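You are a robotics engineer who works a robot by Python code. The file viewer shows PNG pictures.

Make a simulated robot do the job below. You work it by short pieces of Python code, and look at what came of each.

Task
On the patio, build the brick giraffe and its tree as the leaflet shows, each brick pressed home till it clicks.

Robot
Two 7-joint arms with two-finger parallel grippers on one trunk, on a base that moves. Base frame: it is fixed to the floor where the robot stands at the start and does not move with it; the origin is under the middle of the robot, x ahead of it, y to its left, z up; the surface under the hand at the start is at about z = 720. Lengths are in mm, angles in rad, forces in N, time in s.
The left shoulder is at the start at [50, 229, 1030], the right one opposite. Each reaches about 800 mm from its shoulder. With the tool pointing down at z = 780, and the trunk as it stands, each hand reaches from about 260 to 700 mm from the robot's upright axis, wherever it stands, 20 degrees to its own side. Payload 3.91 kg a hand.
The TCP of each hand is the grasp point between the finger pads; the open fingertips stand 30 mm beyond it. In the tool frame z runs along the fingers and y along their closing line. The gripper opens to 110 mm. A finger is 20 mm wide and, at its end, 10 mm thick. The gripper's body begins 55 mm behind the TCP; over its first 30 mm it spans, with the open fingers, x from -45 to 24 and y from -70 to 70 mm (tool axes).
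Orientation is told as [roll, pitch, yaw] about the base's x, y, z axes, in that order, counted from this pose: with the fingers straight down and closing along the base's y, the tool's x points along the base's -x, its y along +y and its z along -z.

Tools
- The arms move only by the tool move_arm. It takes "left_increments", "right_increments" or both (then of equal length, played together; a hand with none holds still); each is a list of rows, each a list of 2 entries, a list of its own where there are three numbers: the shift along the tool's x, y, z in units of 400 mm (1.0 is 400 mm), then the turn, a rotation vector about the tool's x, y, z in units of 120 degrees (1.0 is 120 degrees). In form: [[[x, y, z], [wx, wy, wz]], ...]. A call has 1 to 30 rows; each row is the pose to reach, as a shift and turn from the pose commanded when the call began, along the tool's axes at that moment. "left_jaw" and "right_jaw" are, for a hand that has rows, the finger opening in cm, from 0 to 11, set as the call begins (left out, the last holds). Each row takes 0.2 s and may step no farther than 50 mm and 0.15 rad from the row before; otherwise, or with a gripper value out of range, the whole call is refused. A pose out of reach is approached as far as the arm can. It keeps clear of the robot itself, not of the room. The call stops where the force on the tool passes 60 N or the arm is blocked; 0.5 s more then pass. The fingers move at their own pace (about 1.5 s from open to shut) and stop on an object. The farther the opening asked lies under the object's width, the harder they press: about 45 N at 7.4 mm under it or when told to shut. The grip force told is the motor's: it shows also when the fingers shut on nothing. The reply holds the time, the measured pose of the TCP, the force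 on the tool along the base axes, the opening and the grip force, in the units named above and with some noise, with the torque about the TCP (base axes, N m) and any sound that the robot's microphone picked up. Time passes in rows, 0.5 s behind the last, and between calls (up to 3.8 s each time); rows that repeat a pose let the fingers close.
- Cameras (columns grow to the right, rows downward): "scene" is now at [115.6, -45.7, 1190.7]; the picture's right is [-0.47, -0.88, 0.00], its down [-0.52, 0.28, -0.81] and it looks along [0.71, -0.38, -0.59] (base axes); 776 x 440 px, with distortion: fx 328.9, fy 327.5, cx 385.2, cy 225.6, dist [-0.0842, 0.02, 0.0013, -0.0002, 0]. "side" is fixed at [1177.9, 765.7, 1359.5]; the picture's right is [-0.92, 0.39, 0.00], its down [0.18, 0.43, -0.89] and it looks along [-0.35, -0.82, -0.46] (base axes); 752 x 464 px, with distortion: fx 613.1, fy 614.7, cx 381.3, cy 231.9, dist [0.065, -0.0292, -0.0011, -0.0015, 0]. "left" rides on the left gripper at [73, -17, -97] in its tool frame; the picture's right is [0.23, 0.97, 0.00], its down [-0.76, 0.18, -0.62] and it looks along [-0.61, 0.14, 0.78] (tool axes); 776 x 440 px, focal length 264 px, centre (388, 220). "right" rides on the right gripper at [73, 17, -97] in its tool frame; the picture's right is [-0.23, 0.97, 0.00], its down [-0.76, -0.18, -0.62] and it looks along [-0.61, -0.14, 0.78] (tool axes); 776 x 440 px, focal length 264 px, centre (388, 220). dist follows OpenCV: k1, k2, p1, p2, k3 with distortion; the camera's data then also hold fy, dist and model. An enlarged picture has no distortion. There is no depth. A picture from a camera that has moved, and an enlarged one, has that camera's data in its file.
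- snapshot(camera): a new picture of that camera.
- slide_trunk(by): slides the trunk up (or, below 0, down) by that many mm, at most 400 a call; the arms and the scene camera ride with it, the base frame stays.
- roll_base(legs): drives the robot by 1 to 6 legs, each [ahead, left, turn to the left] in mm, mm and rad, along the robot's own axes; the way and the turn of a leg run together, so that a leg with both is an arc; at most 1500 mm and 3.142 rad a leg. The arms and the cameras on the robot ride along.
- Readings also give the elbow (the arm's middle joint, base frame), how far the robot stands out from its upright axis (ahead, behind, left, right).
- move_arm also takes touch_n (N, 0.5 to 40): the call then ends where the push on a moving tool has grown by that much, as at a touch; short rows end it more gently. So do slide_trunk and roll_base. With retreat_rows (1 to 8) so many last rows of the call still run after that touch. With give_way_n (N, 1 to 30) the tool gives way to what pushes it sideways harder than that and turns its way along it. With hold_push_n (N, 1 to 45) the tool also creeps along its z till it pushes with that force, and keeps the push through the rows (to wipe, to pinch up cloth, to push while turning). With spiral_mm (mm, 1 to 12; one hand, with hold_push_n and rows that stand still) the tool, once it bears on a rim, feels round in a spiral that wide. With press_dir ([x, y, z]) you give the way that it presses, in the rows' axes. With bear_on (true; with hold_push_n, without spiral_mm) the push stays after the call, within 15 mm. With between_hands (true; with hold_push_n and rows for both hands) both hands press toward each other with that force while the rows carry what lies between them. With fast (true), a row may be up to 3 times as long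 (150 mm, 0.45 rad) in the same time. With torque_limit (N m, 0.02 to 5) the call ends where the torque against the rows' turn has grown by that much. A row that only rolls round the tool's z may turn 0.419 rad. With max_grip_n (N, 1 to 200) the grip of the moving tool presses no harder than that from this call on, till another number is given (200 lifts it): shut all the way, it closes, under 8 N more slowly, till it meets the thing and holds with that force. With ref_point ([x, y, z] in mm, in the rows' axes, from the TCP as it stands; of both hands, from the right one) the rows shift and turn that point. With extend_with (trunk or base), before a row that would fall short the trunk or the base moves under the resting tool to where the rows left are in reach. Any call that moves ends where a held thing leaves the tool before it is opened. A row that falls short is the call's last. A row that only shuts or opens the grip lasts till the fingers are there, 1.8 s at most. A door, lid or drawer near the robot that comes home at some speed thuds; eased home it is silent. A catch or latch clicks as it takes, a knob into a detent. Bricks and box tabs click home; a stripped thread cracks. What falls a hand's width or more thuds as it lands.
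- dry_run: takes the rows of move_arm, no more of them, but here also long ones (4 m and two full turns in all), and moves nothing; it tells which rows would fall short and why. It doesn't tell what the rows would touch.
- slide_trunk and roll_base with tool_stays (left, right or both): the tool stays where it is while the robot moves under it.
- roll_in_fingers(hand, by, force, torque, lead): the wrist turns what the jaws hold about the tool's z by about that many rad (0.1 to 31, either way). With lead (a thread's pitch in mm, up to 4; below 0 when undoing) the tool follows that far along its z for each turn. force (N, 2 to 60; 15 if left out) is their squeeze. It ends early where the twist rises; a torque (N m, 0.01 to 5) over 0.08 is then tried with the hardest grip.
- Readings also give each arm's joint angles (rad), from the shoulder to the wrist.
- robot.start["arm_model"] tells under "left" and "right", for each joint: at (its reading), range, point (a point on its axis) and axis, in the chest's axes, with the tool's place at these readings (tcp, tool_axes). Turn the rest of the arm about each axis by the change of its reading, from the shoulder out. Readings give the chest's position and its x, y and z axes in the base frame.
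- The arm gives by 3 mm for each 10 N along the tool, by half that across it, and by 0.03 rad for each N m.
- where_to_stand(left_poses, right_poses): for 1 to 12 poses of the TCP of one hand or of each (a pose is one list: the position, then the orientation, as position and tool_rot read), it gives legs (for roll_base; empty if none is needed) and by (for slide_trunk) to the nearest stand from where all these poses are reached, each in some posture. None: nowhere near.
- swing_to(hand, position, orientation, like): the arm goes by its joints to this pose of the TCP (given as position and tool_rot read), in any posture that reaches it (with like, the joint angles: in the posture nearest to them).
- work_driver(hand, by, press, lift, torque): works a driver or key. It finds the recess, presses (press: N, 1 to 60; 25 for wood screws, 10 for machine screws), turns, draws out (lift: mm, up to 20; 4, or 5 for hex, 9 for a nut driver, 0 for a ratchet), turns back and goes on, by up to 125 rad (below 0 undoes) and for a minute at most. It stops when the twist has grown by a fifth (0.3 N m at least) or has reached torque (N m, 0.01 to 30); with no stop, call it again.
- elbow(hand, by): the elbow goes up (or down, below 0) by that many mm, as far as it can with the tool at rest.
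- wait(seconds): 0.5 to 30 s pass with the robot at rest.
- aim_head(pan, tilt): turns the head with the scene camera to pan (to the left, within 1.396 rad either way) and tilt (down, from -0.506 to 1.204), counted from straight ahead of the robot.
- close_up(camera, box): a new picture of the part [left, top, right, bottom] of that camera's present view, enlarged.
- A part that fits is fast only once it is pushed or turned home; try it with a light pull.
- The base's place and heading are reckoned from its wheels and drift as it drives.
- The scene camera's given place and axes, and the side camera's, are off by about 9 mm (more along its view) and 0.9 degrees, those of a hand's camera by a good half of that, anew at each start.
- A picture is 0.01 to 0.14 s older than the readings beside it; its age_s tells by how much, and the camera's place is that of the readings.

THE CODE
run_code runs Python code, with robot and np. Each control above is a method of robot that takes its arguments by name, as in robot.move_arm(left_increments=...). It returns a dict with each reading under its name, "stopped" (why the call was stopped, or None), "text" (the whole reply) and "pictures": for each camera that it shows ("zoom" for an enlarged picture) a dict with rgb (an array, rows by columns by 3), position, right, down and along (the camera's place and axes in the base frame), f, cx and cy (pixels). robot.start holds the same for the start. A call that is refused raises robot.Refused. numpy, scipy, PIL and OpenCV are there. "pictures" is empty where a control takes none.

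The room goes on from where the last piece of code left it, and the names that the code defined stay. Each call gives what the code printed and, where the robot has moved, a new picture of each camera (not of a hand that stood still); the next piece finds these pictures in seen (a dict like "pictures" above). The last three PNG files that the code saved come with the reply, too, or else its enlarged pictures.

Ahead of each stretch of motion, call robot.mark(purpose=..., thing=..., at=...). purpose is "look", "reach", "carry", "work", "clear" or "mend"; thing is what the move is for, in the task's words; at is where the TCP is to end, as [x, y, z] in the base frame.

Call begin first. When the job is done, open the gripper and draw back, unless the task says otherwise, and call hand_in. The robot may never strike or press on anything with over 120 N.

Request:
begin()

```text
The code runs in /workdir/runs/start0.
time_s: 0.0
left_position: [485.8, 230.9, 1002.9]
left_tool_rot: [-0.001, -0.001, 0.001]
left_force: [-0.5, 0.4, -0.3]
left_torque: [0.0, -0.01, 0.01]
left_gripper_width: 110.1
left_finger_force: 0.1
left_joint angles: [1.682, 0.73, -1.206, 1.545, 1.649, -2.011, 0.848]
left_elbow: [287.1, 420.0, 1064.2]
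right_position: [370.1, -194.3, 907.4]
right_tool_rot: [-0.001, -0.001, 0.0]
right_force: [0.8, -0.2, -0.5]
right_torque: [-0.01, 0.02, -0.01]
right_gripper_width: 109.7
right_finger_force: 0.1
right_joint angles: [1.244, 0.824, -0.944, 2.142, -1.555, 2.011, -1.89]
right_elbow: [266.0, -445.9, 969.0]
trunk travel left (down, up): [-250.0, 253.0]
robot x, y, heading: [-1.8, 5.3, 0.0]
stands out: [533.0, 295.0, 493.0, 516.0]
chest position: [-0.3, -0.3, 1029.5]
chest axes: [[1.0, 0.0, 0.0], [0.0, 1.0, 0.0], [0.0, 0.0, 1.0]]
head pan, tilt: [-0.487, 0.632]
at 0 s; pictures: scene, right, left, side
```

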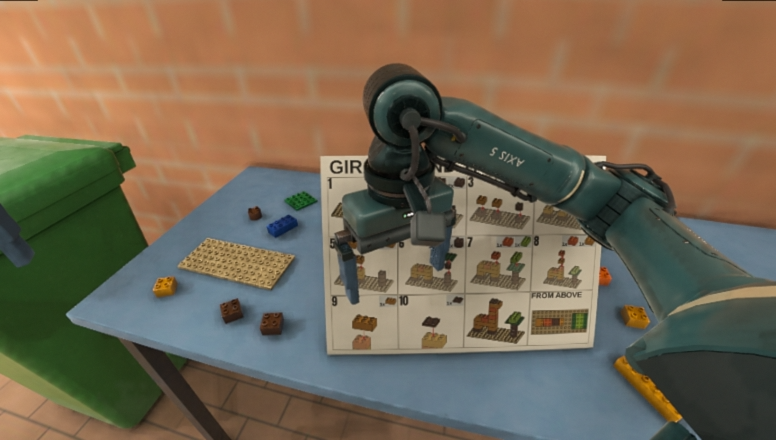

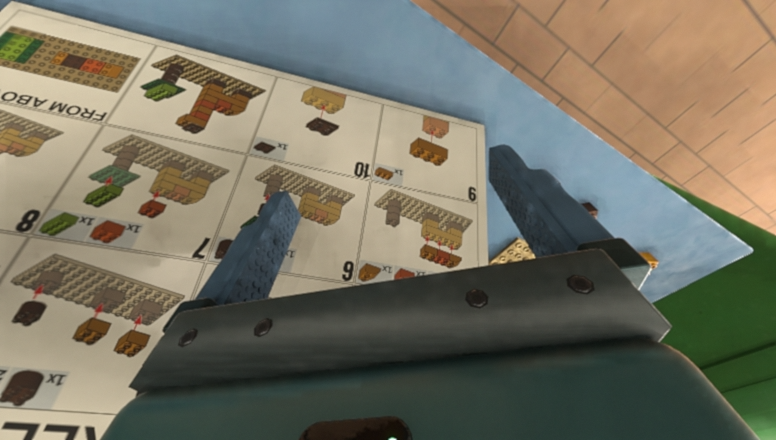

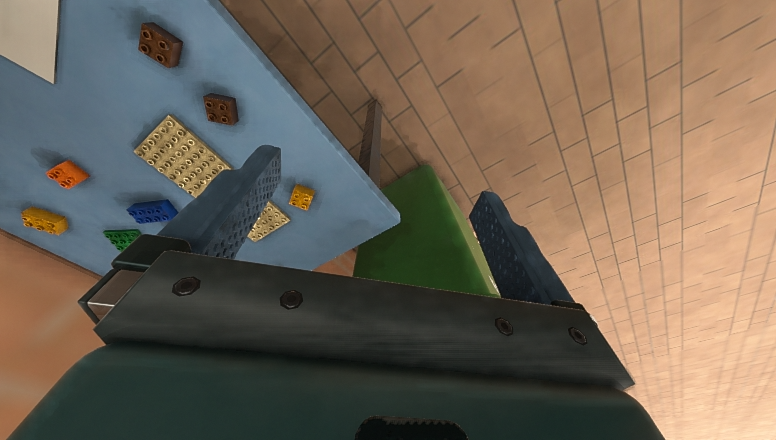

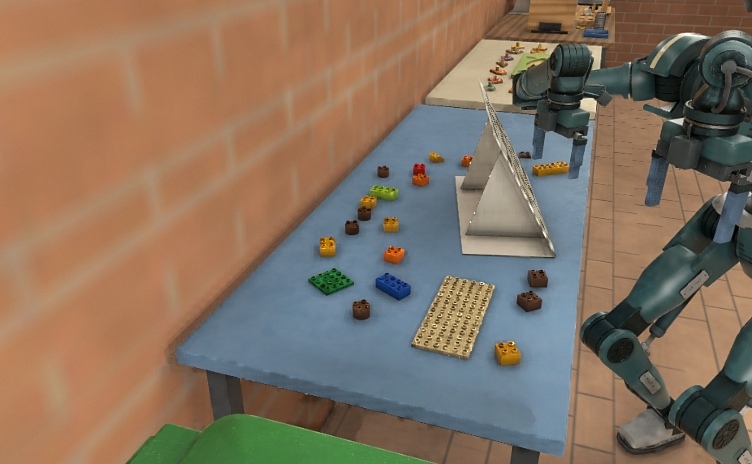

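```python
from PIL import Image
import cv2, os
print(robot.start.keys())
print(robot.start["arm_model"])
def save(p,name,rot=0):
    im=Image.fromarray(p['rgb'] if isinstance(p,dict) else p)
    if rot: im=im.rotate(rot,expand=True)
    im.save(name); return name
z=robot.close_up(camera="scene",box=[310,145,620,365])
print({k:v for k,v in z['pictures']['zoom'].items() if k!='rgb'}, z['pictures']['zoom']['rgb'].shape)
save(z['pictures']['zoom'],'a.png')
z=robot.close_up(camera="right",box=[0,0,500,440])
save(z['pictures']['zoom'],'b.png',180)
z=robot.close_up(camera="side",box=[290,130,600,380])
save(z['pictures']['zoom'],'c.png')
```

```text
dict_keys(['stopped', 'text', 'time_s', 'left_position', 'left_tool_rot', 'left_force', 'left_torque', 'left_gripper_width', 'left_finger_force', 'left_joint angles', 'left_elbow', 'right_position', 'right_tool_rot', 'right_force', 'right_torque', 'right_gripper_width', 'right_finger_force', 'right_joint angles', 'right_elbow', 'trunk travel left (down, up)', 'robot x, y, heading', 'stands out', 'chest position', 'chest axes', 'head pan, tilt', 'pictures', 'arm_model'])
{'left': {'at': [1.68197, 0.72885, -1.20637, 1.54462, 1.65003, -2.0101, 0.84893], 'range': [[-1.15192, 2.96706], [-0.40143, 2.56563], [-2.56563, 2.56563], [0.03491, 2.51327], [-2.86234, 2.86234], [-2.00713, 2.00713], [-3.00197, 3.00197]], 'point': [[50.0, 164.6, 0.0], [50.0, 229.0, 0.0], [118.9, 290.9, 7.7], [291.4, 421.5, 34.1], [363.3, 370.0, 76.4], [485.4, 231.4, 163.1], [485.4, 231.4, 108.1]], 'axis': [[0.0, -1.0, 0.0], [-0.1109, 0.0, 0.9938], [-0.7414, -0.666, -0.0827], [0.3395, -0.2659, -0.9022], [-0.5981, 0.6793, -0.4253], [-0.7505, -0.6608, 0.0001], [0.0001, 0.0, 1.0]], 'slides': [False, False, False, False, False, False, False], 'tcp': [485.3, 231.4, -26.9],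 'tool_axes': [[-1.0, 0.0, 0.0001], [0.0, 1.0, 0.0], [-0.0001, 0.0, -1.0]]}, 'right': {'at': [1.24372, 0.8238, -0.94335, 2.14222, -1.55561, 2.00992, -1.88984], 'range': [[-1.15192, 2.96706], [-0.40143, 2.56563], [-2.56563, 2.56563], [0.03491, 2.51327], [-2.86234, 2.86234], [-2.00713, 2.00713], [-3.00197, 3.00197]], 'point': [[50.0, -164.6, 0.0], [50.0, -229.0, 0.0], [109.8, -297.2, -20.3], [264.5, -445.4, -60.4], [310.7, -369.3, -19.3], [368.6, -194.0, 67.4], [368.6, -194.0, 12.4]], 'axis': [[0.0, -1.0, 0.0], [-0.3213, 0.0, -0.947], [0.6434, -0.7337, -0.2183], [-0.1478, -0.3989, 0.905], [0.2838, 0.8595, 0.4251], [-0.9496, 0.3135, 0.0], [0.0, 0.0, -1.0]], 'slides': [False, False, False, False, False, False, False], 'tcp': [368.6, -194.0, -122.6], 'tool_axes': [[-1.0, -0.0001, 0.0], [-0.0001, 1.0, 0.0], [0.0, 0.0, -1.0]]}}
{'position': array([ 115.6,  -45.7, 1190.7]), 'right': array([-0.4677, -0.8839,  0.    ]), 'down': array([-0.5225,  0.2764, -0.8066]), 'along': array([ 0.713 , -0.3772, -0.5911]), 'f': 626.2, 'cx': 224.9, 'cy': 162.0, 'age_s': 0.053} (443, 776, 3)
at 0 s; pictures: a.png, b.png, c.png
```

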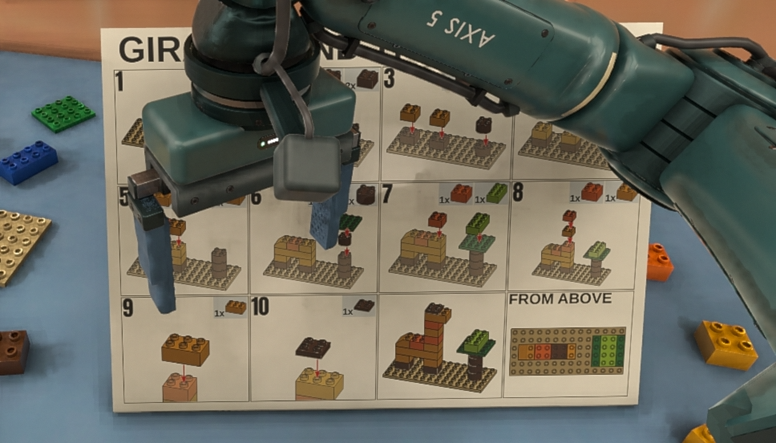

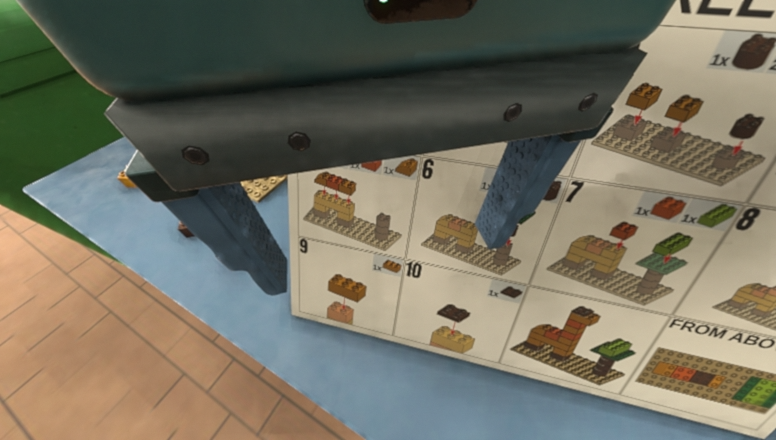

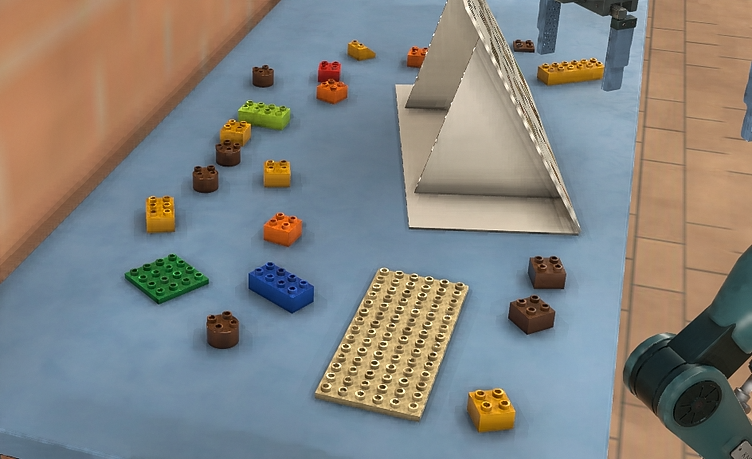

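```python
from scipy.spatial.transform import Rotation as Rot
np.set_printoptions(precision=1,suppress=True,linewidth=160)
for k,v in robot.start['pictures'].items(): print(k,{a:b for a,b in v.items() if a!='rgb'})
def ray(p,uv):
    uv=np.array(uv,float).reshape(-1,2)
    fx=p['f']; fy=p.get('fy',fx)
    if p.get('dist') is not None:
        K=np.array([[fx,0,p['cx']],[0,fy,p['cy']],[0,0,1]])
        n=cv2.undistortPointsIter(uv.reshape(-1,1,2),K,np.array(p['dist'],float),None,None,(3,50,1e-8)).reshape(-1,2)
    else:
        n=(uv-[p['cx'],p['cy']])/[fx,fy]
    return n[:,:1]*np.array(p['right'])+n[:,1:]*np.array(p['down'])+np.array(p['along'])
def bp(p,uv,z):
    d=ray(p,uv); o=np.array(p['position'])
    return (o+d*((z-o[2])/d[:,2:3])).squeeze()
def proj(p,X):
    X=np.array(X,float).reshape(-1,3)-np.array(p['position'])
    c=np.stack([X@np.array(p['right']),X@np.array(p['down']),X@np.array(p['along'])],1)
    fx=p['f']; fy=p.get('fy',fx)
    if p.get('dist') is not None:
        K=np.array([[fx,0,p['cx']],[0,fy,p['cy']],[0,0,1]])
        return cv2.projectPoints(c,np.zeros(3),np.zeros(3),K,np.array(p['dist'],float))[0].reshape(-1,2).squeeze()
    return (c[:,:2]/c[:,2:]*[fx,fy]+[p['cx'],p['cy']]).squeeze()
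S=robot.start['pictures']
print('table scene',bp(S['scene'],[[68,314],[250,166],[500,428]],720))
print('table side',bp(S['side'],[[566,445],[176,352],[596,120],[420,104]],720))
print('plate scene',bp(S['scene'],[[178,265],[208,238],[295,254],[271,288]],725))
print('plate side',bp(S['side'],[[412,345],[446,276],[495,284],[470,357]],725))
print('leaflet side',bp(S['side'],[[461,253],[555,256],[456,177]],720))
print('leaflet scene',bp(S['scene'],[[328,355],[594,347]],720))
for n,uv in dict(y1=(508,350),br1=(529,298),br2=(538,276),rd1=(361,307),blue=(393,283),green=(331,280),or1=(394,252),y2=(327,244),y3=(391,223),rd2=(352,225),rd3=(364,212),y4=(368,200),lime=(383,190),rd4=(383,170),or2=(421,178),red=(419,168),yslope=(436,156),or3=(467,160),brpl=(524,154),y26=(551,167)).items():
    print(n,bp(S['side'],uv,738))
```

```text
scene {'position': array([ 115.6,  -45.7, 1190.7]), 'right': array([-0.5, -0.9,  0. ]), 'down': array([-0.5,  0.3, -0.8]), 'along': array([ 0.7, -0.4, -0.6]), 'f': 328.9, 'cx': 385.2, 'cy': 225.6, 'fy': 327.5, 'dist': array([-0.1,  0. ,  0. , -0. ,  0. ]), 'model': 'radial', 'age_s': 0.053}
right {'position': array([ 297.3, -177.2, 1004.5]), 'right': array([ 0.2,  1. , -0. ]), 'down': array([ 0.8, -0.2,  0.6]), 'along': array([ 0.6, -0.1, -0.8]), 'f': 263.5, 'cx': 388.0, 'cy': 220.0, 'age_s': 0.048}
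left {'position': array([ 411.1,  214.1, 1100.1]), 'right': array([-0.2,  1. ,  0. ]), 'down': array([0.8, 0.2, 0.6]), 'along': array([ 0.6,  0.1, -0.8]), 'f': 263.5, 'cx': 388.0, 'cy': 220.0, 'age_s': 0.05}
side {'position': array([1177.9,  765.7, 1359.5]), 'right': array([-0.9,  0.4,  0. ]), 'down': array([ 0.2,  0.4, -0.9]), 'along': array([-0.3, -0.8, -0.5]), 'f': 613.1, 'cx': 381.3, 'cy': 231.9, 'fy': 614.7, 'dist': array([ 0.1, -0. , -0. , -0. ,  0. ]), 'model': 'radial', 'age_s': 0.074}
table scene [[ 713.8  307.7  720. ]
 [1187.5 -108.4  720. ]
 [ 203.8 -266.7  720. ]]
table side [[  711.1   305.4   720. ]
 [ 1170.1  -104.1   720. ]
 [ -300.   -829.9   720. ]
 [  161.6 -1249.    720. ]]
plate scene [[ 757.8  111.   725. ]
 [ 827.6   44.9  725. ]
 [ 676.4 -122.5  725. ]
 [ 600.1  -53.9  725. ]]
plate side [[ 812.3   38.   725. ]
 [ 657.4 -130.5  725. ]
 [ 584.8  -68.1  725. ]
 [ 739.9  101.9  725. ]]
leaflet side [[ 580.1 -206.5  720. ]
 [ 406.2 -118.7  720. ]
 [ 384.8 -576.8  720. ]]
leaflet scene [[ 417.4 -102.6  720. ]
 [ 220.6 -492.3  720. ]]
y1 [684.2 124.  738. ]
br1 [566.   13.1 738. ]
br2 [505.7 -43.3 738. ]
rd1 [856.6 -79.3 738. ]
blue [ 772.1 -129.2  738. ]
green [ 876.3 -185.3  738. ]
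or1 [ 721.8 -236.9  738. ]
y2 [ 837.8 -323.6  738. ]
y3 [ 673.8 -360.5  738. ]
rd2 [ 758.1 -385.6  738. ]
rd3 [ 708.7 -437.2  738. ]
y4 [ 675.  -495.7  738. ]
lime [ 617.7 -536.8  738. ]
rd4 [ 564.7 -660.1  738. ]
or2 [ 494.9 -569.3  738. ]
red [ 468.5 -634.9  738. ]
yslope [ 383.  -698.6  738. ]
or3 [ 317.7 -635.8  738. ]
brpl [ 143.7 -612.2  738. ]
y26 [ 135.1 -498.3  738. ]
at 0 s; pictures: none, as the robot has not moved
```

```python
def zoom(cam,box,name=None,rot=0):
    z=robot.close_up(camera=cam,box=[float(b) for b in box])['pictures']['zoom']
    if name: save(z,name,rot)
    return z
zoom('scene',[460,285,600,355],'a.png')
zoom('scene',[460,228,600,300],'b.png')
zoom('scene',[460,170,600,240],'c.png')
```

```text
at 0 s; pictures: a.png, b.png, c.png
```

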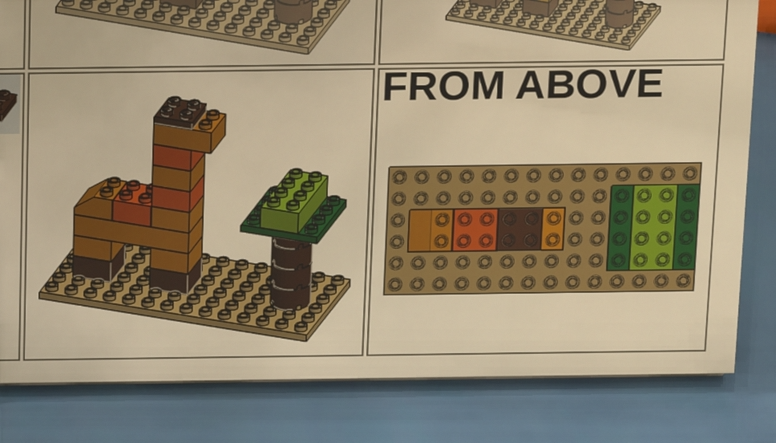

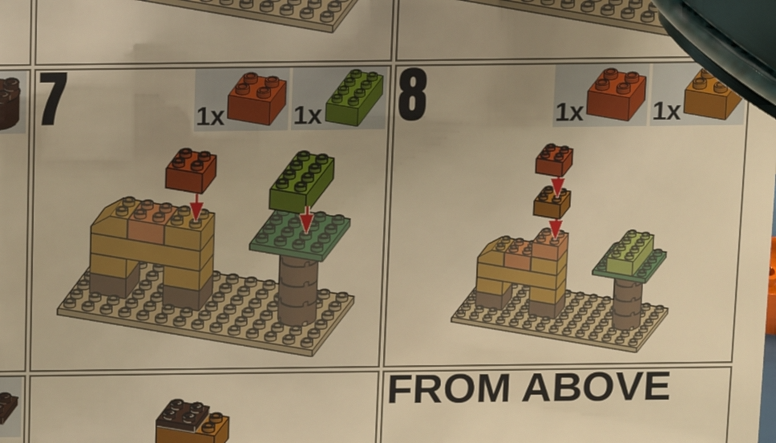

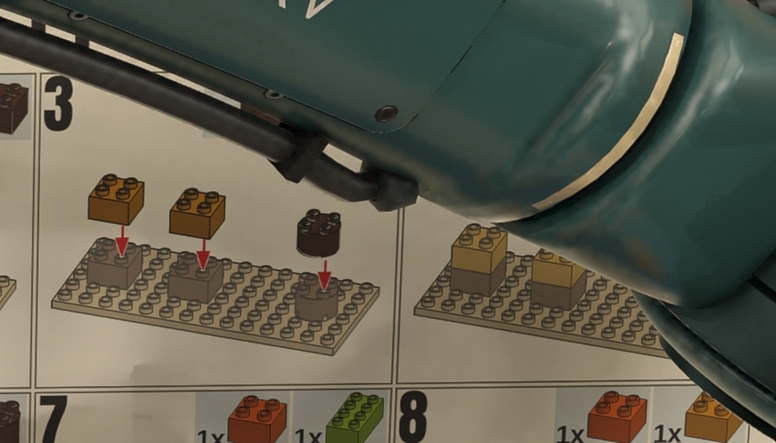

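```python
zoom('scene',[325,228,470,305],'a.png')
zoom('scene',[325,285,470,355],'b.png')
zoom('right',[0,200,240,440],'c.png',180)
```

```text
at 0 s; pictures: a.png, b.png, c.png
```

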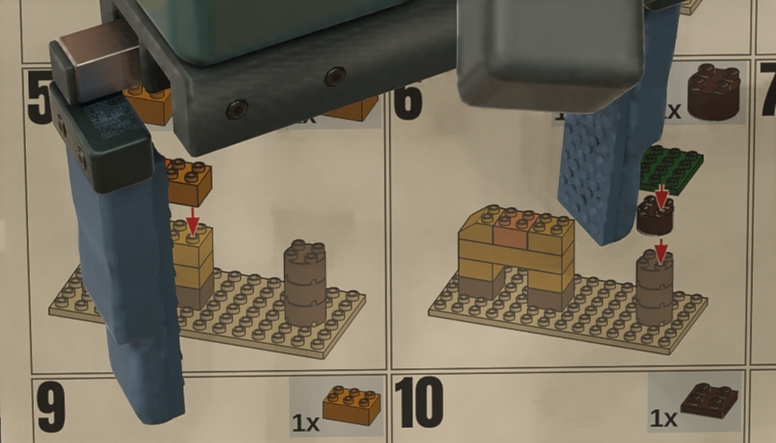

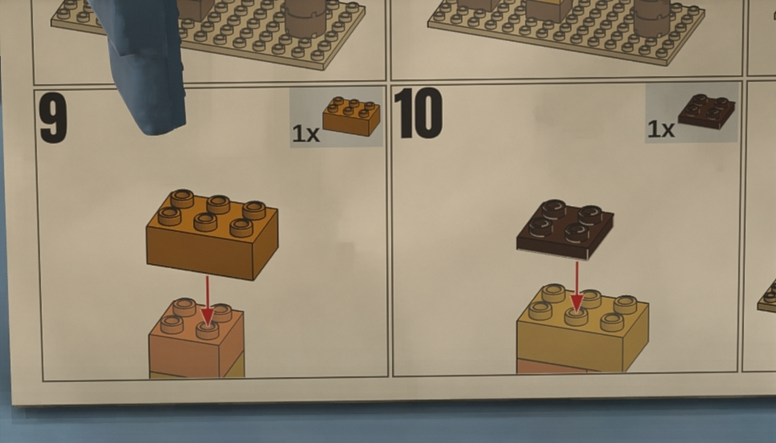

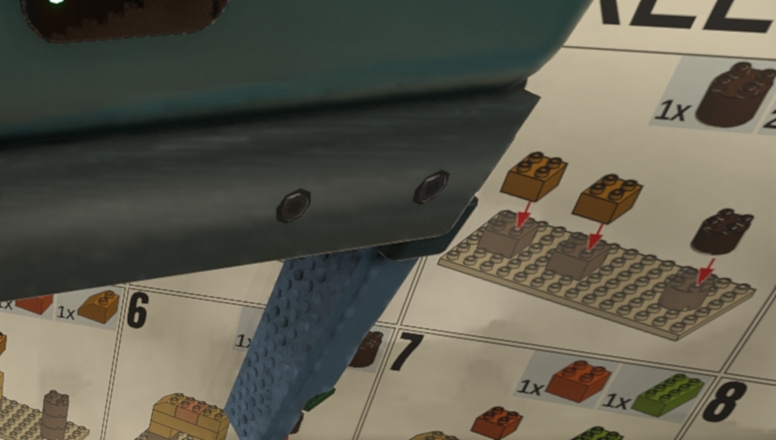

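```python
zoom('right',[350,160,500,290],'a.png',180)
zoom('right',[200,140,380,290],'b.png',180)
zoom('scene',[525,295,595,345],'c.png')
```

```text
at 0 s; pictures: a.png, b.png, c.png
```

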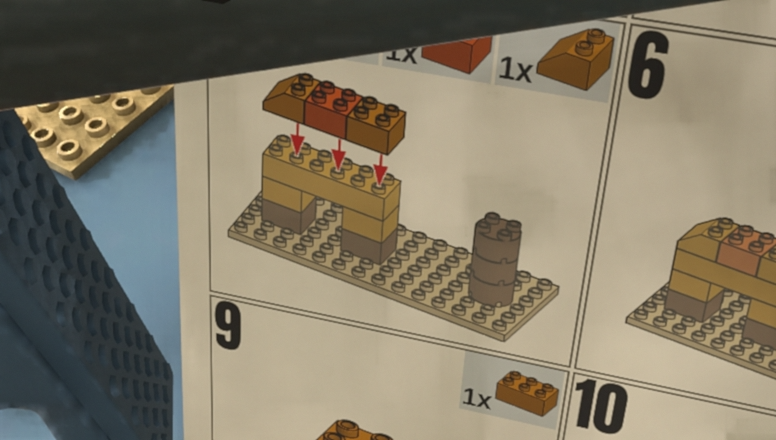

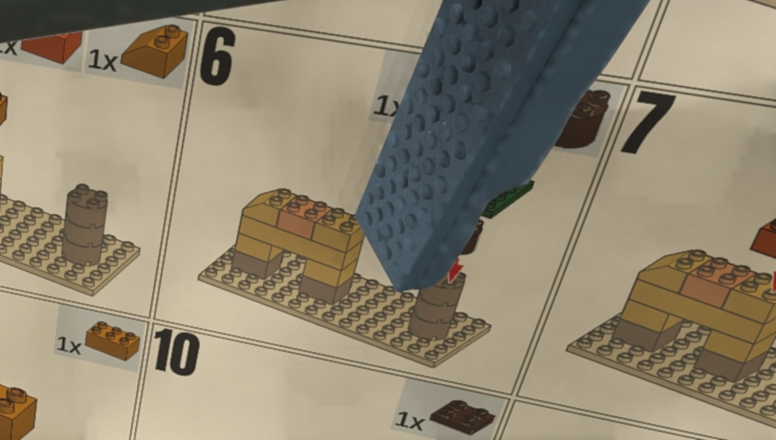

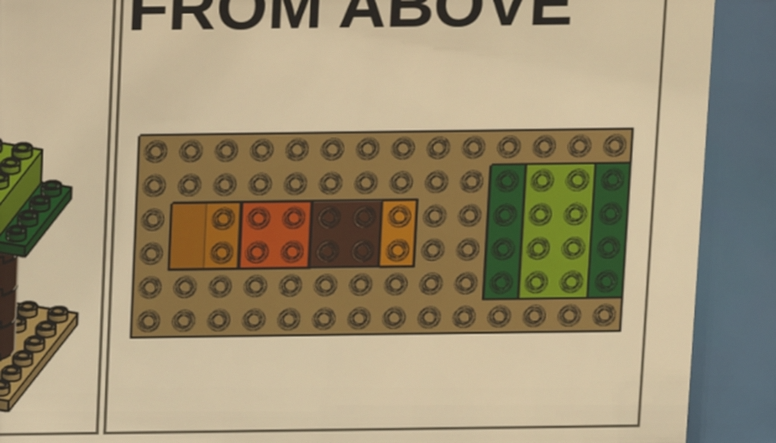

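```python
np.set_printoptions(precision=2,suppress=True,linewidth=160)
zs1=zoom('side',[452,150,752,464],'a.png')
zs2=zoom('side',[440,60,640,270],'b.png')
zs3=zoom('side',[340,135,580,235],'c.png')
print(robot.start['text'])
```

```text
time_s: 0.0
left_position: [485.8, 230.9, 1002.9]
left_tool_rot: [-0.001, -0.001, 0.001]
left_force: [-0.5, 0.4, -0.3]
left_torque: [0.0, -0.01, 0.01]
left_gripper_width: 110.1
left_finger_force: 0.1
left_joint angles: [1.682, 0.73, -1.206, 1.545, 1.649, -2.011, 0.848]
left_elbow: [287.1, 420.0, 1064.2]
right_position: [370.1, -194.3, 907.4]
right_tool_rot: [-0.001, -0.001, 0.0]
right_force: [0.8, -0.2, -0.5]
right_torque: [-0.01, 0.02, -0.01]
right_gripper_width: 109.7
right_finger_force: 0.1
right_joint angles: [1.244, 0.824, -0.944, 2.142, -1.555, 2.011, -1.89]
right_elbow: [266.0, -445.9, 969.0]
trunk travel left (down, up): [-250.0, 253.0]
robot x, y, heading: [-1.8, 5.3, 0.0]
stands out: [533.0, 295.0, 493.0, 516.0]
chest position: [-0.3, -0.3, 1029.5]
chest axes: [[1.0, 0.0, 0.0], [0.0, 1.0, 0.0], [0.0, 0.0, 1.0]]
head pan, tilt: [-0.487, 0.632]
at 0 s; pictures: a.png, b.png, c.png
```

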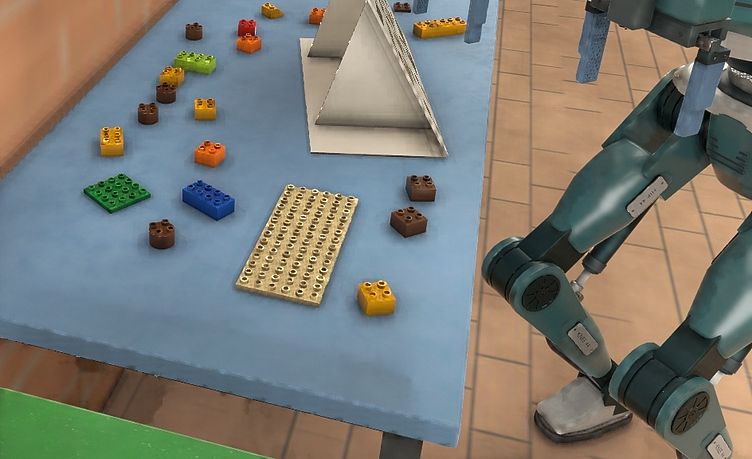

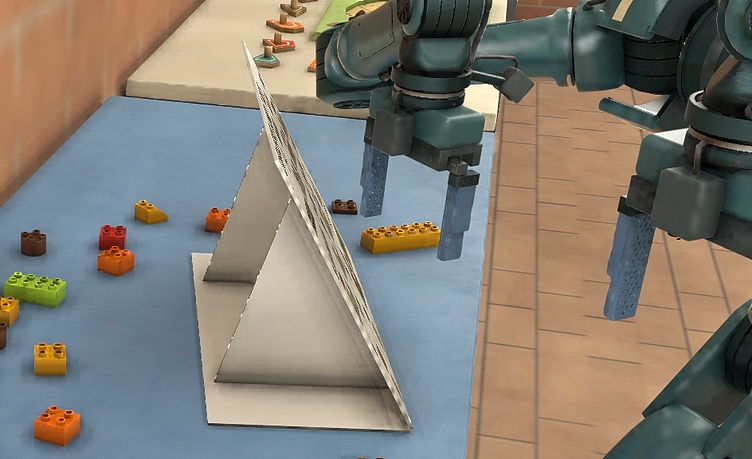

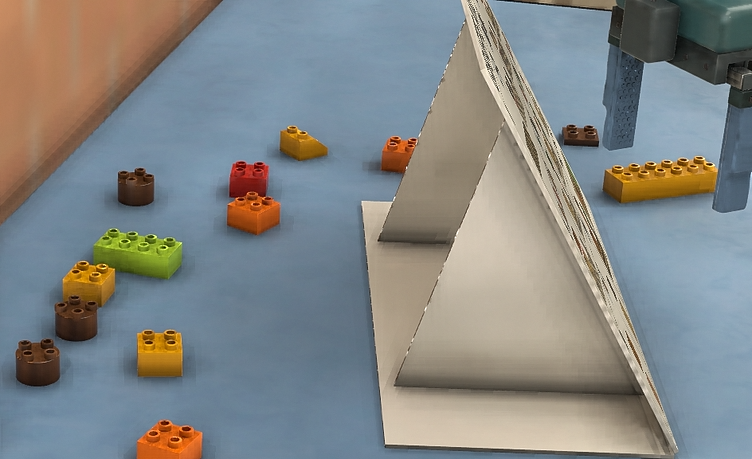

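```python
def tri(obs):
    A=np.zeros((3,3));b=np.zeros(3)
    for p,uv in obs:
        d=ray(p,uv)[0]; d/=np.linalg.norm(d); M=np.eye(3)-np.outer(d,d); A+=M; b+=M@np.array(p['position'])
    X=np.linalg.solve(A,b)
    return X,[np.linalg.norm(np.cross(X-np.array(p['position']),ray(p,uv)[0]/np.linalg.norm(ray(p,uv)[0]))) for p,uv in obs]
a=bp(S['scene'],[68,314],720); b=bp(S['scene'],[500,428],720)
ev=(a-b)/np.linalg.norm(a-b); eu=np.array([ev[1],-ev[0],0]); print(eu,ev,np.arctan2(eu[1],eu[0]))
def uv_(X): X=np.array(X); return np.stack([X@eu,X@ev,X[...,2]],-1)
for o in ([(S['scene'],[321,156]),(zs2,[275,162])],[(S['scene'],[606,157]),(zs2,[245,42])],[(S['scene'],[328,355]),(zs2,[411,431])],[(S['scene'],[68,314]),(zs1,[458,428])],[(S['scene'],[164,285]),(zs1,[377,291])],[(S['scene'],[271,320]),(zs1,[421,183])]):
    X,e=tri(o); print(X,uv_(X),np.round(e,1))
print('y5',uv_(bp(S['scene'],[636,313],738)),'or3',uv_(bp(S['scene'],[602,272],738)),'y26',uv_(bp(S['scene'],[[622,360],[676,415]],738)))
# knees
for z in (350,400,450): print(z,bp(zs1,[483,270],z),bp(zs1,[612,390],z))
print('foot',bp(zs1,[535,420],0))
```

```text
[ 0.75 -0.66  0.  ] [0.66 0.75 0.  ] -0.7260892302437223
[ 551.92 -169.72  989.55] [525.4  239.53 989.55] [2.2 2.2]
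[ 353.2 -546.9  990. ] [ 627.23 -174.45  990.  ] [3.8 3.8]
[ 415.56 -103.62  725.39] [379.55 198.42 725.39] [2.1 2.1]
[712.47 305.   722.04] [330.26 701.12 722.04] [1.6 1.6]
[685.89 129.01 743.05] [427.23 551.87 743.05] [2.6 2.6]
[509.22 -38.38 743.15] [406.27 309.4  743.15] [1.4 1.4]
y5 [ 567.46 -305.37  738.  ] or3 [ 666.92 -272.64  738.  ] y26 [[ 461.74 -249.96  738.  ]
 [ 386.86 -298.66  738.  ]]
350 [ 160.5  -257.36  350.  ] [176.39  64.18 350.  ]
400 [ 210.89 -206.69  400.  ] [225.99  98.93 400.  ]
450 [ 261.28 -156.02  450.  ] [275.59 133.68 450.  ]
foot [  33.1  -176.96    0.  ]
at 0 s; pictures: none, as the robot has not moved
```

```python
import time
AM=robot.start['arm_model']
def fk(hand,q):
    m=AM[hand]; R=np.eye(3); t=np.zeros(3); pts=[]
    for i in range(7):
        p=np.array(m['point'][i]); a=np.array(m['axis'][i]); a=a/np.linalg.norm(a)
        pts.append(R@p+t)
        Ri=Rot.from_rotvec(a*(q[i]-m['at'][i])).as_matrix()
        t=R@(p-Ri@p)+t; R=R@Ri
    return R@np.array(m['tcp'])+t, R@np.array(m['tool_axes']).T, np.array(pts)
for h in ('left','right'):
    P=np.array(AM[h]['point']); print(h,np.linalg.norm(P[3]-P[1]),np.linalg.norm(P[5]-P[3]))
    for q4 in (0.035,0.3,0.6,1.0,2.5):
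        q=np.array(AM[h]['at']); q[3]=q4; _,_,pts=fk(h,q); print(q4,np.linalg.norm(pts[5]-pts[1]))
print(fk('right',np.zeros(7)))
R0=np.diag([-1.,1,-1])
def Rtool(rpy): return Rot.from_euler('xyz',rpy).as_matrix()@R0
r=robot.dry_run(right_increments=[[[0,0,-0.1],[0,0,0]]]); print(r['text'])
r=robot.where_to_stand(right_poses=[[565,-660,755,0,0,-0.7],[707,-10,760,0,0,-0.7]]); print(r['text'])
```

```text
left 310.63325642950724 300.69088779010247
0.035 610.6177331599765
0.3 609.1478846880768
0.6 594.6091115947489
1.0 554.557881940913
2.5 230.55462638894662
right 310.6241619707005 300.61871199245064
0.035 610.5360663506756
0.3 609.0677745201077
0.6 594.5325008375323
1.0 554.4886748404133
2.5 230.5358514215495
(array([  50.  , -228.91, -799.93]), array([[-1.,  0., -0.],
       [ 0.,  1.,  0.],
       [ 0.,  0., -1.]]), array([[  50.  , -164.6 ,    0.  ],
       [  50.  , -229.  ,    0.  ],
       [  49.99, -229.  ,  -92.95],
       [  70.02, -228.96, -309.98],
       [  50.01, -228.96, -405.97],
       [  50.01, -228.92, -609.93],
       [  50.01, -228.92, -664.93]]))
every row is in reach
legs: [[150.0, 0.0, 0.0], [0.0, 0.0, 0.262]]
by: -100.0
at 0 s; pictures: scene, side
```

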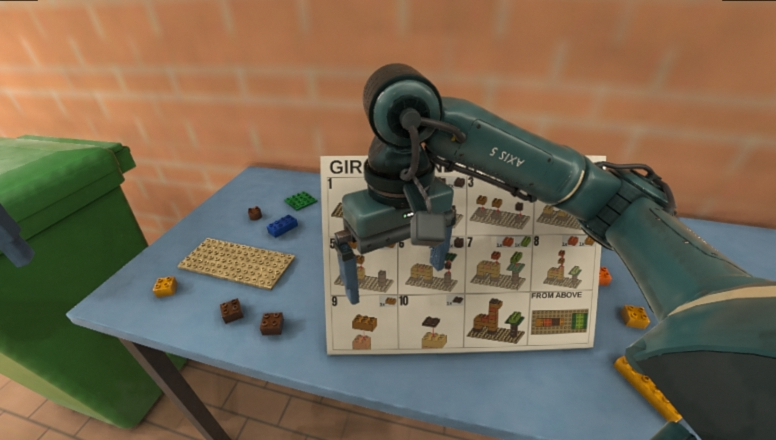

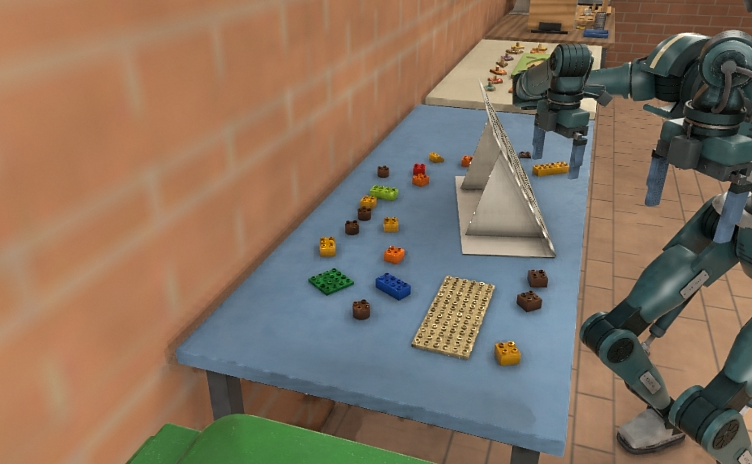

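```python
BR=dict(br2=(407,307),br1=(415,388),rd1=(693,512),y1=(428,550),y3=(743,178),rd2=(823,215),rd3=(820,144),y26=(425,-275),slope=(753,-270),or1=(697,302),y4=(834,77),rd4=(861,-118),green=(778,445),or2=(748,-97),lime=(819,9),y5=(567,-305),or3=(664,-268),y23=(842,314),brpl=(514,-364),plL=(535,545),plR=(535,385))
TL=np.array([525,240,990.]);TR=np.array([627,-174,990.]);BL=np.array([380,198,720.]);BRc=np.array([488,-220,720.])
LP=np.array([(1-s)*((1-t)*TL+t*TR)+s*((1-t)*BL+t*BRc) for s in np.linspace(0,1,15) for t in np.linspace(0,1,40)])
def segd(a,b,P):
    d=b-a; t=np.clip((P-a)@d/(d@d),0,1); return np.linalg.norm(P-(a+t[:,None]*d),axis=1).min()
def clear(Sh,W,sw):
    d=np.linalg.norm(W-Sh); L1,L2=310.6,300.6
    if d>610: return None
    n=(W-Sh)/d; a=(L1**2-L2**2+d*d)/(2*d); r=np.sqrt(L1**2-a*a)
    rt=np.cross(n,[0,0,1]); rt/=np.linalg.norm(rt); up=np.cross(rt,n)
    E=Sh+a*n+r*(np.cos(sw)*rt+np.sin(sw)*up)
    return min(segd(Sh,E,LP)-60,segd(E,W,LP)-50,np.linalg.norm(LP-E,axis=1).min()-70)
for Sh in ([330,40,1230],[330,100,1180],[330,40,1180],[320,280,1130]):
    Sh=np.array(Sh,float); print(Sh)
    for n,(u,v) in BR.items():
        W=np.array([u,v,946.]); d=np.linalg.norm(W-Sh)
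        print('  ',n,round(d),[None if clear(Sh,W,np.radians(s)) is None else round(clear(Sh,W,np.radians(s))) for s in (-20,0,20,45,70,90)])
```

```text
[ 330.   40. 1230.]
   br2 397 [-32, -11, 4, 40, 65, 65]
   br1 457 [-30, -4, 35, 80, 113, 126]
   rd1 660 [None, None, None, None, None, None]
   y1 592 [41, 57, 81, 113, 144, 164]
   y3 520 [-17, 25, 65, 96, 109, 111]
   rd2 595 [8, 32, 55, 79, 94, 98]
   rd3 576 [-5, 27, 60, 96, 117, 122]
   y26 435 [129, 129, 129, 129, 129, 129]
   slope 596 [-6, 3, 11, 17, 21, 21]
   or1 533 [-18, 30, 74, 93, 98, 94]
   y4 580 [-2, 25, 55, 90, 110, 116]
   rd4 623 [None, None, None, None, None, None]
   green 667 [None, None, None, None, None, None]
   or2 524 [-46, -26, -1, 27, 48, 59]
   lime 566 [-10, 19, 48, 79, 101, 110]
   y5 506 [73, 74, 74, 74, 74, 74]
   or3 536 [24, 32, 35, 36, 31, 23]
   y23 646 [None, None, None, None, None, None]
   brpl 527 [140, 142, 142, 142, 142, 142]
   plL 615 [None, None, None, None, None, None]
   plR 492 [-28, -2, 22, 48, 68, 78]
[ 330.  100. 1180.]
   br2 322 [-60, -29, -9, 35, 65, 65]
   br1 381 [-45, -17, 33, 85, 120, 126]
   rd1 597 [-7, 15, 37, 61, 79, 89]
   y1 517 [-31, 21, 76, 136, 177, 200]
   y3 481 [-47, 2, 52, 92, 111, 116]
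   rd2 558 [-34, 8, 51, 97, 121, 126]
   rd3 545 [-39, 1, 46, 97, 126, 134]
   y26 452 [129, 129, 129, 129, 129, 129]
   slope 609 [-35, -29, -25, -19, -16, -14]
   or1 480 [-56, 8, 71, 100, 106, 104]
   y4 556 [-28, 2, 40, 86, 114, 125]
   rd4 620 [None, None, None, None, None, None]
   green 612 [None, None, None, None, None, None]
   or2 518 [-42, -39, -12, 18, 42, 55]
   lime 550 [-36, -2, 32, 70, 98, 111]
   y5 524 [70, 73, 74, 74, 74, 70]
   or3 549 [11, 19, 23, 24, 17, 9]
   y23 602 [9, 26, 42, 60, 70, 71]
   brpl 551 [133, 138, 140, 141, 140, 134]
   plL 543 [-33, 15, 60, 112, 148, 168]
   plR 422 [-50, 2, 27, 55, 77, 88]
[ 330.   40. 1180.]
   br2 363 [-61, -25, -5, 35, 65, 65]
   br1 428 [-56, -21, 25, 74, 111, 126]
   rd1 640 [None, None, None, None, None, None]
   y1 570 [-7, 19, 56, 103, 145, 173]
   y3 494 [-42, 0, 57, 94, 108, 110]
   rd2 573 [-26, 11, 47, 84, 107, 112]
   rd3 553 [-39, 2, 46, 93, 121, 126]
   y26 404 [129, 129, 129, 129, 129, 129]
   slope 574 [4, 14, 20, 26, 29, 29]
   or1 508 [-48, 11, 66, 94, 98, 93]
   y4 557 [-32, 1, 41, 86, 113, 122]
   rd4 601 [-10, 4, 19, 37, 49, 54]
   green 648 [None, None, None, None, None, None]
   or2 498 [-44, -38, -10, 23, 47, 59]
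   lime 543 [-37, -1, 36, 75, 101, 112]
   y5 480 [74, 74, 74, 74, 74, 74]
   or3 511 [27, 34, 38, 38, 32, 23]
   y23 626 [None, None, None, None, None, None]
   brpl 502 [140, 142, 142, 142, 142, 142]
   plL 593 [-9, 10, 35, 66, 93, 111]
   plR 465 [-50, -2, 19, 45, 65, 77]
[ 320.  280. 1130.]
   br2 205 [46, 32, 15, -7, 20, 54]
   br1 234 [-48, -42, 15, 80, 124, 126]
   rd1 476 [-42, 11, 59, 110, 147, 166]
   y1 344 [-11, 43, 102, 158, 187, 191]
   y3 472 [-44, -31, 14, 63, 96, 111]
   rd2 540 [-56, -24, 24, 79, 102, 107]
   rd3 550 [-47, -18, 19, 67, 98, 101]
   y26 594 [129, 129, 129, 129, 129, 129]
   slope 724 [None, None, None, None, None, None]
   or1 420 [-41, -22, 34, 82, 105, 114]
   y4 582 [-45, -22, 6, 40, 66, 76]
   rd4 696 [None, None, None, None, None, None]
   green 520 [-36, 8, 50, 92, 123, 141]
   or2 599 [-48, -36, -24, -8, 6, 14]
   lime 597 [-36, -19, -1, 21, 38, 46]
   y5 661 [None, None, None, None, None, None]
   or3 673 [None, None, None, None, None, None]
   y23 555 [-37, -1, 39, 74, 95, 106]
   brpl 697 [None, None, None, None, None, None]
   plL 388 [-44, 17, 77, 136, 174, 188]
   plR 302 [-47, -35, 6, 52, 85, 99]
at 0 s; pictures: none, as the robot has not moved
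```

```python
robot.mark(purpose="reach",thing="first brown brick (trunk up so the arm clears the leaflet)",at=[370,-194,1077])
r=robot.slide_trunk(by=170); print(r['text'])
```

```text
time_s: 2.8
left_position: [485.2, 231.4, 1172.6]
left_tool_rot: [-0.001, -0.001, 0.001]
left_force: [0.2, -0.1, -0.1]
left_torque: [-0.01, 0.0, -0.03]
left_gripper_width: 110.1
left_finger_force: 0.2
left_joint angles: [1.688, 0.728, -1.211, 1.543, 1.655, -2.011, 0.848]
left_elbow: [291.3, 419.6, 1231.5]
right_position: [368.8, -194.0, 1077.0]
right_tool_rot: [-0.001, -0.001, 0.0]
right_force: [0.1, 0.4, -0.4]
right_torque: [-0.02, 0.03, 0.03]
right_gripper_width: 109.7
right_finger_force: 0.1
right_joint angles: [1.257, 0.826, -0.951, 2.14, -1.546, 2.007, -1.888]
right_elbow: [266.5, -446.3, 1139.0]
trunk travel left (down, up): [-420.0, 83.0]
robot x, y, heading: [-1.8, 5.3, 0.0]
stands out: [534.0, 295.0, 493.0, 516.0]
chest position: [0.3, 0.7, 1197.8]
chest axes: [[1.0, 0.0, -0.0001], [0.0, 1.0, 0.0], [0.0001, 0.0, 1.0]]
head pan, tilt: [-0.487, 0.632]
at 3 s; pictures: scene, right, left, side
```

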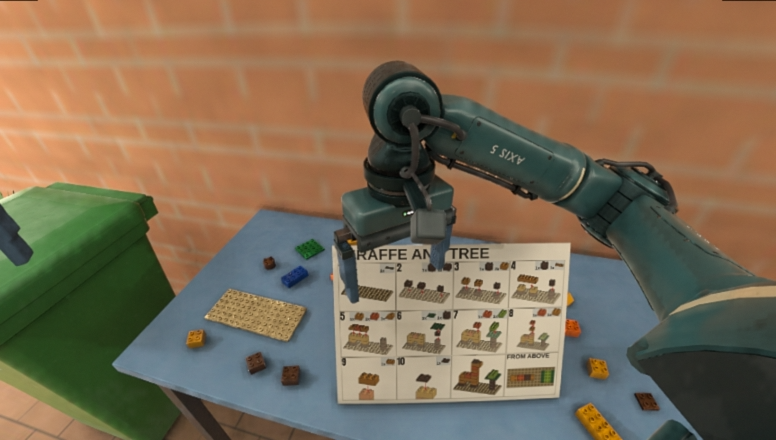

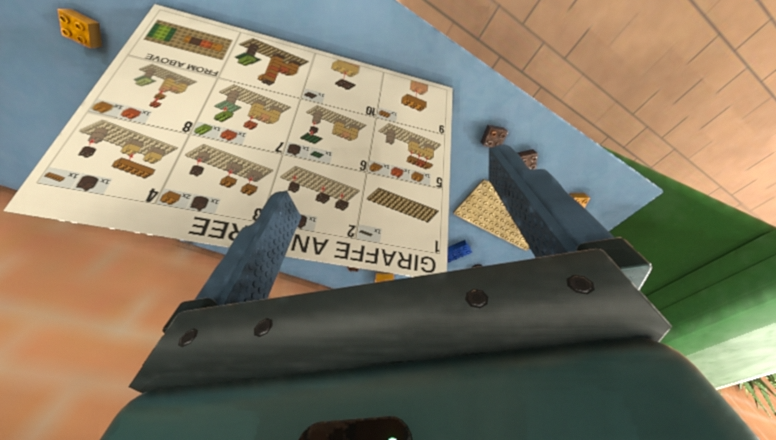

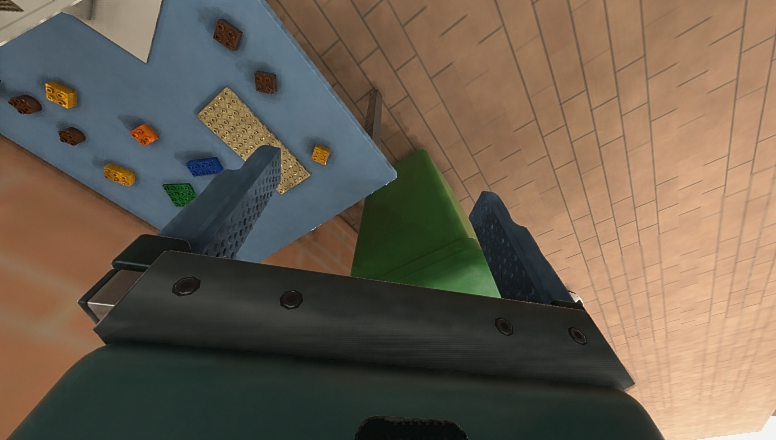

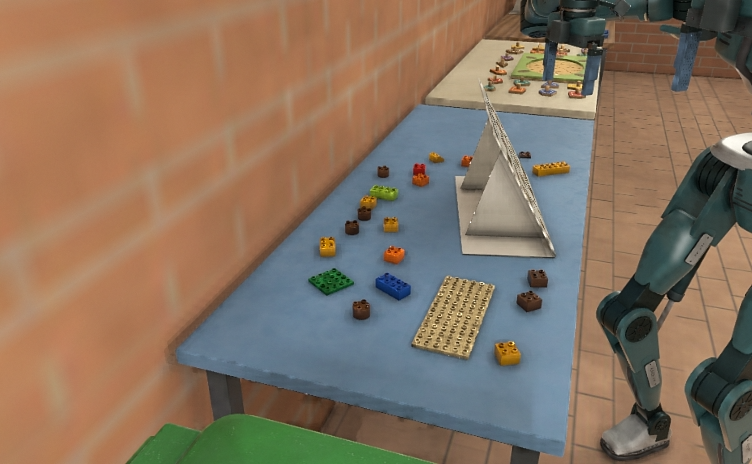

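```python
S1={k:dict(v) for k,v in seen.items()}
zoom('scene',[390,258,512,310],'a.png')
zoom('right',[30,105,190,215],'b.png',180)
zoom('scene',[338,305,460,358],'c.png')
```

```text
at 3 s; pictures: a.png, b.png, c.png
```

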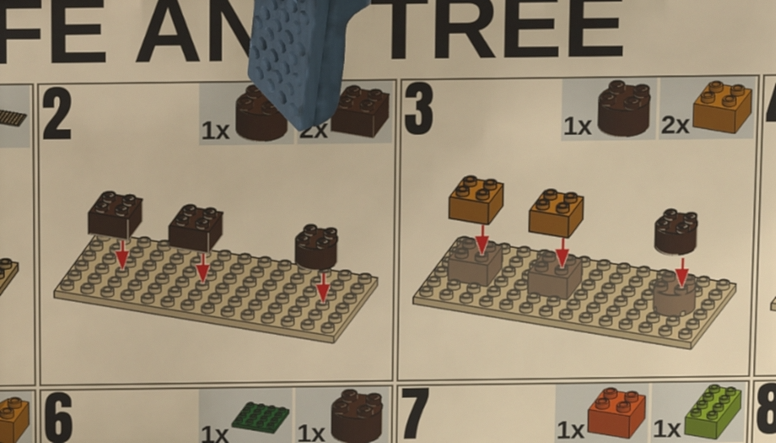

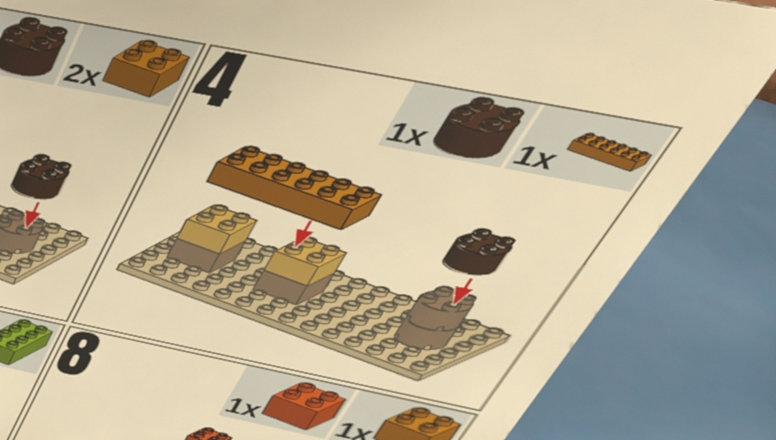

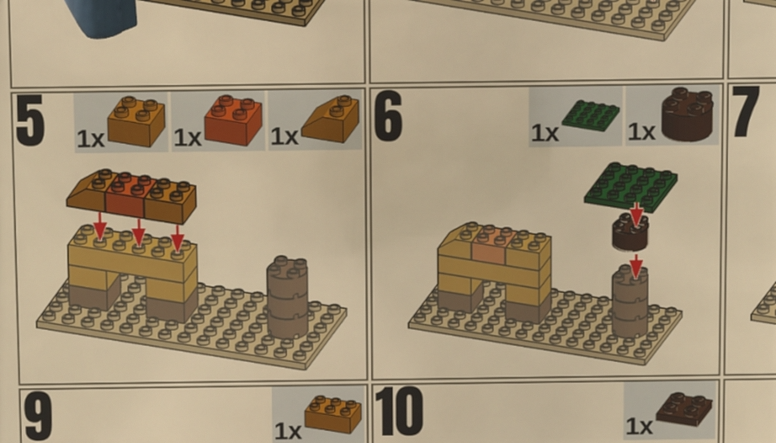

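```python
z=zoom('scene',[338,305,566,400],'a.png')
zl=zoom('side',[552,110,752,464],'b.png')
def bpy(p,uv,y):
    d=ray(p,uv); o=np.array(p['position']); return (o+d*((y-o[1])/d[:,1:2]))
for uv in [(597,312),(622,288),(640,250),(660,212),(680,180),(705,150),(600,445)]:
    X=bpy(S1['side'],uv,-140)[0]; print(uv,X,uv_(X))
zs=zoom('side',[300,180,560,380],'c.png')
```

```text
(597, 312) [ 239.29 -140.    519.93] [271.89  54.19 519.93]
(622, 288) [ 176.77 -140.    571.02] [225.14  12.68 571.02]
(640, 250) [ 146.71 -140.    666.39] [202.66  -7.28 666.39]
(660, 212) [ 112.35 -140.    756.15] [176.97 -30.09 756.15]
(680, 180) [  75.33 -140.    827.06] [149.28 -54.67 827.06]
(705, 150) [  23.02 -140.    888.65] [110.17 -89.41 888.65]
(600, 445) [ 137.59 -140.     52.1 ] [195.84 -13.34  52.1 ]
at 3 s; pictures: a.png, b.png, c.png
```

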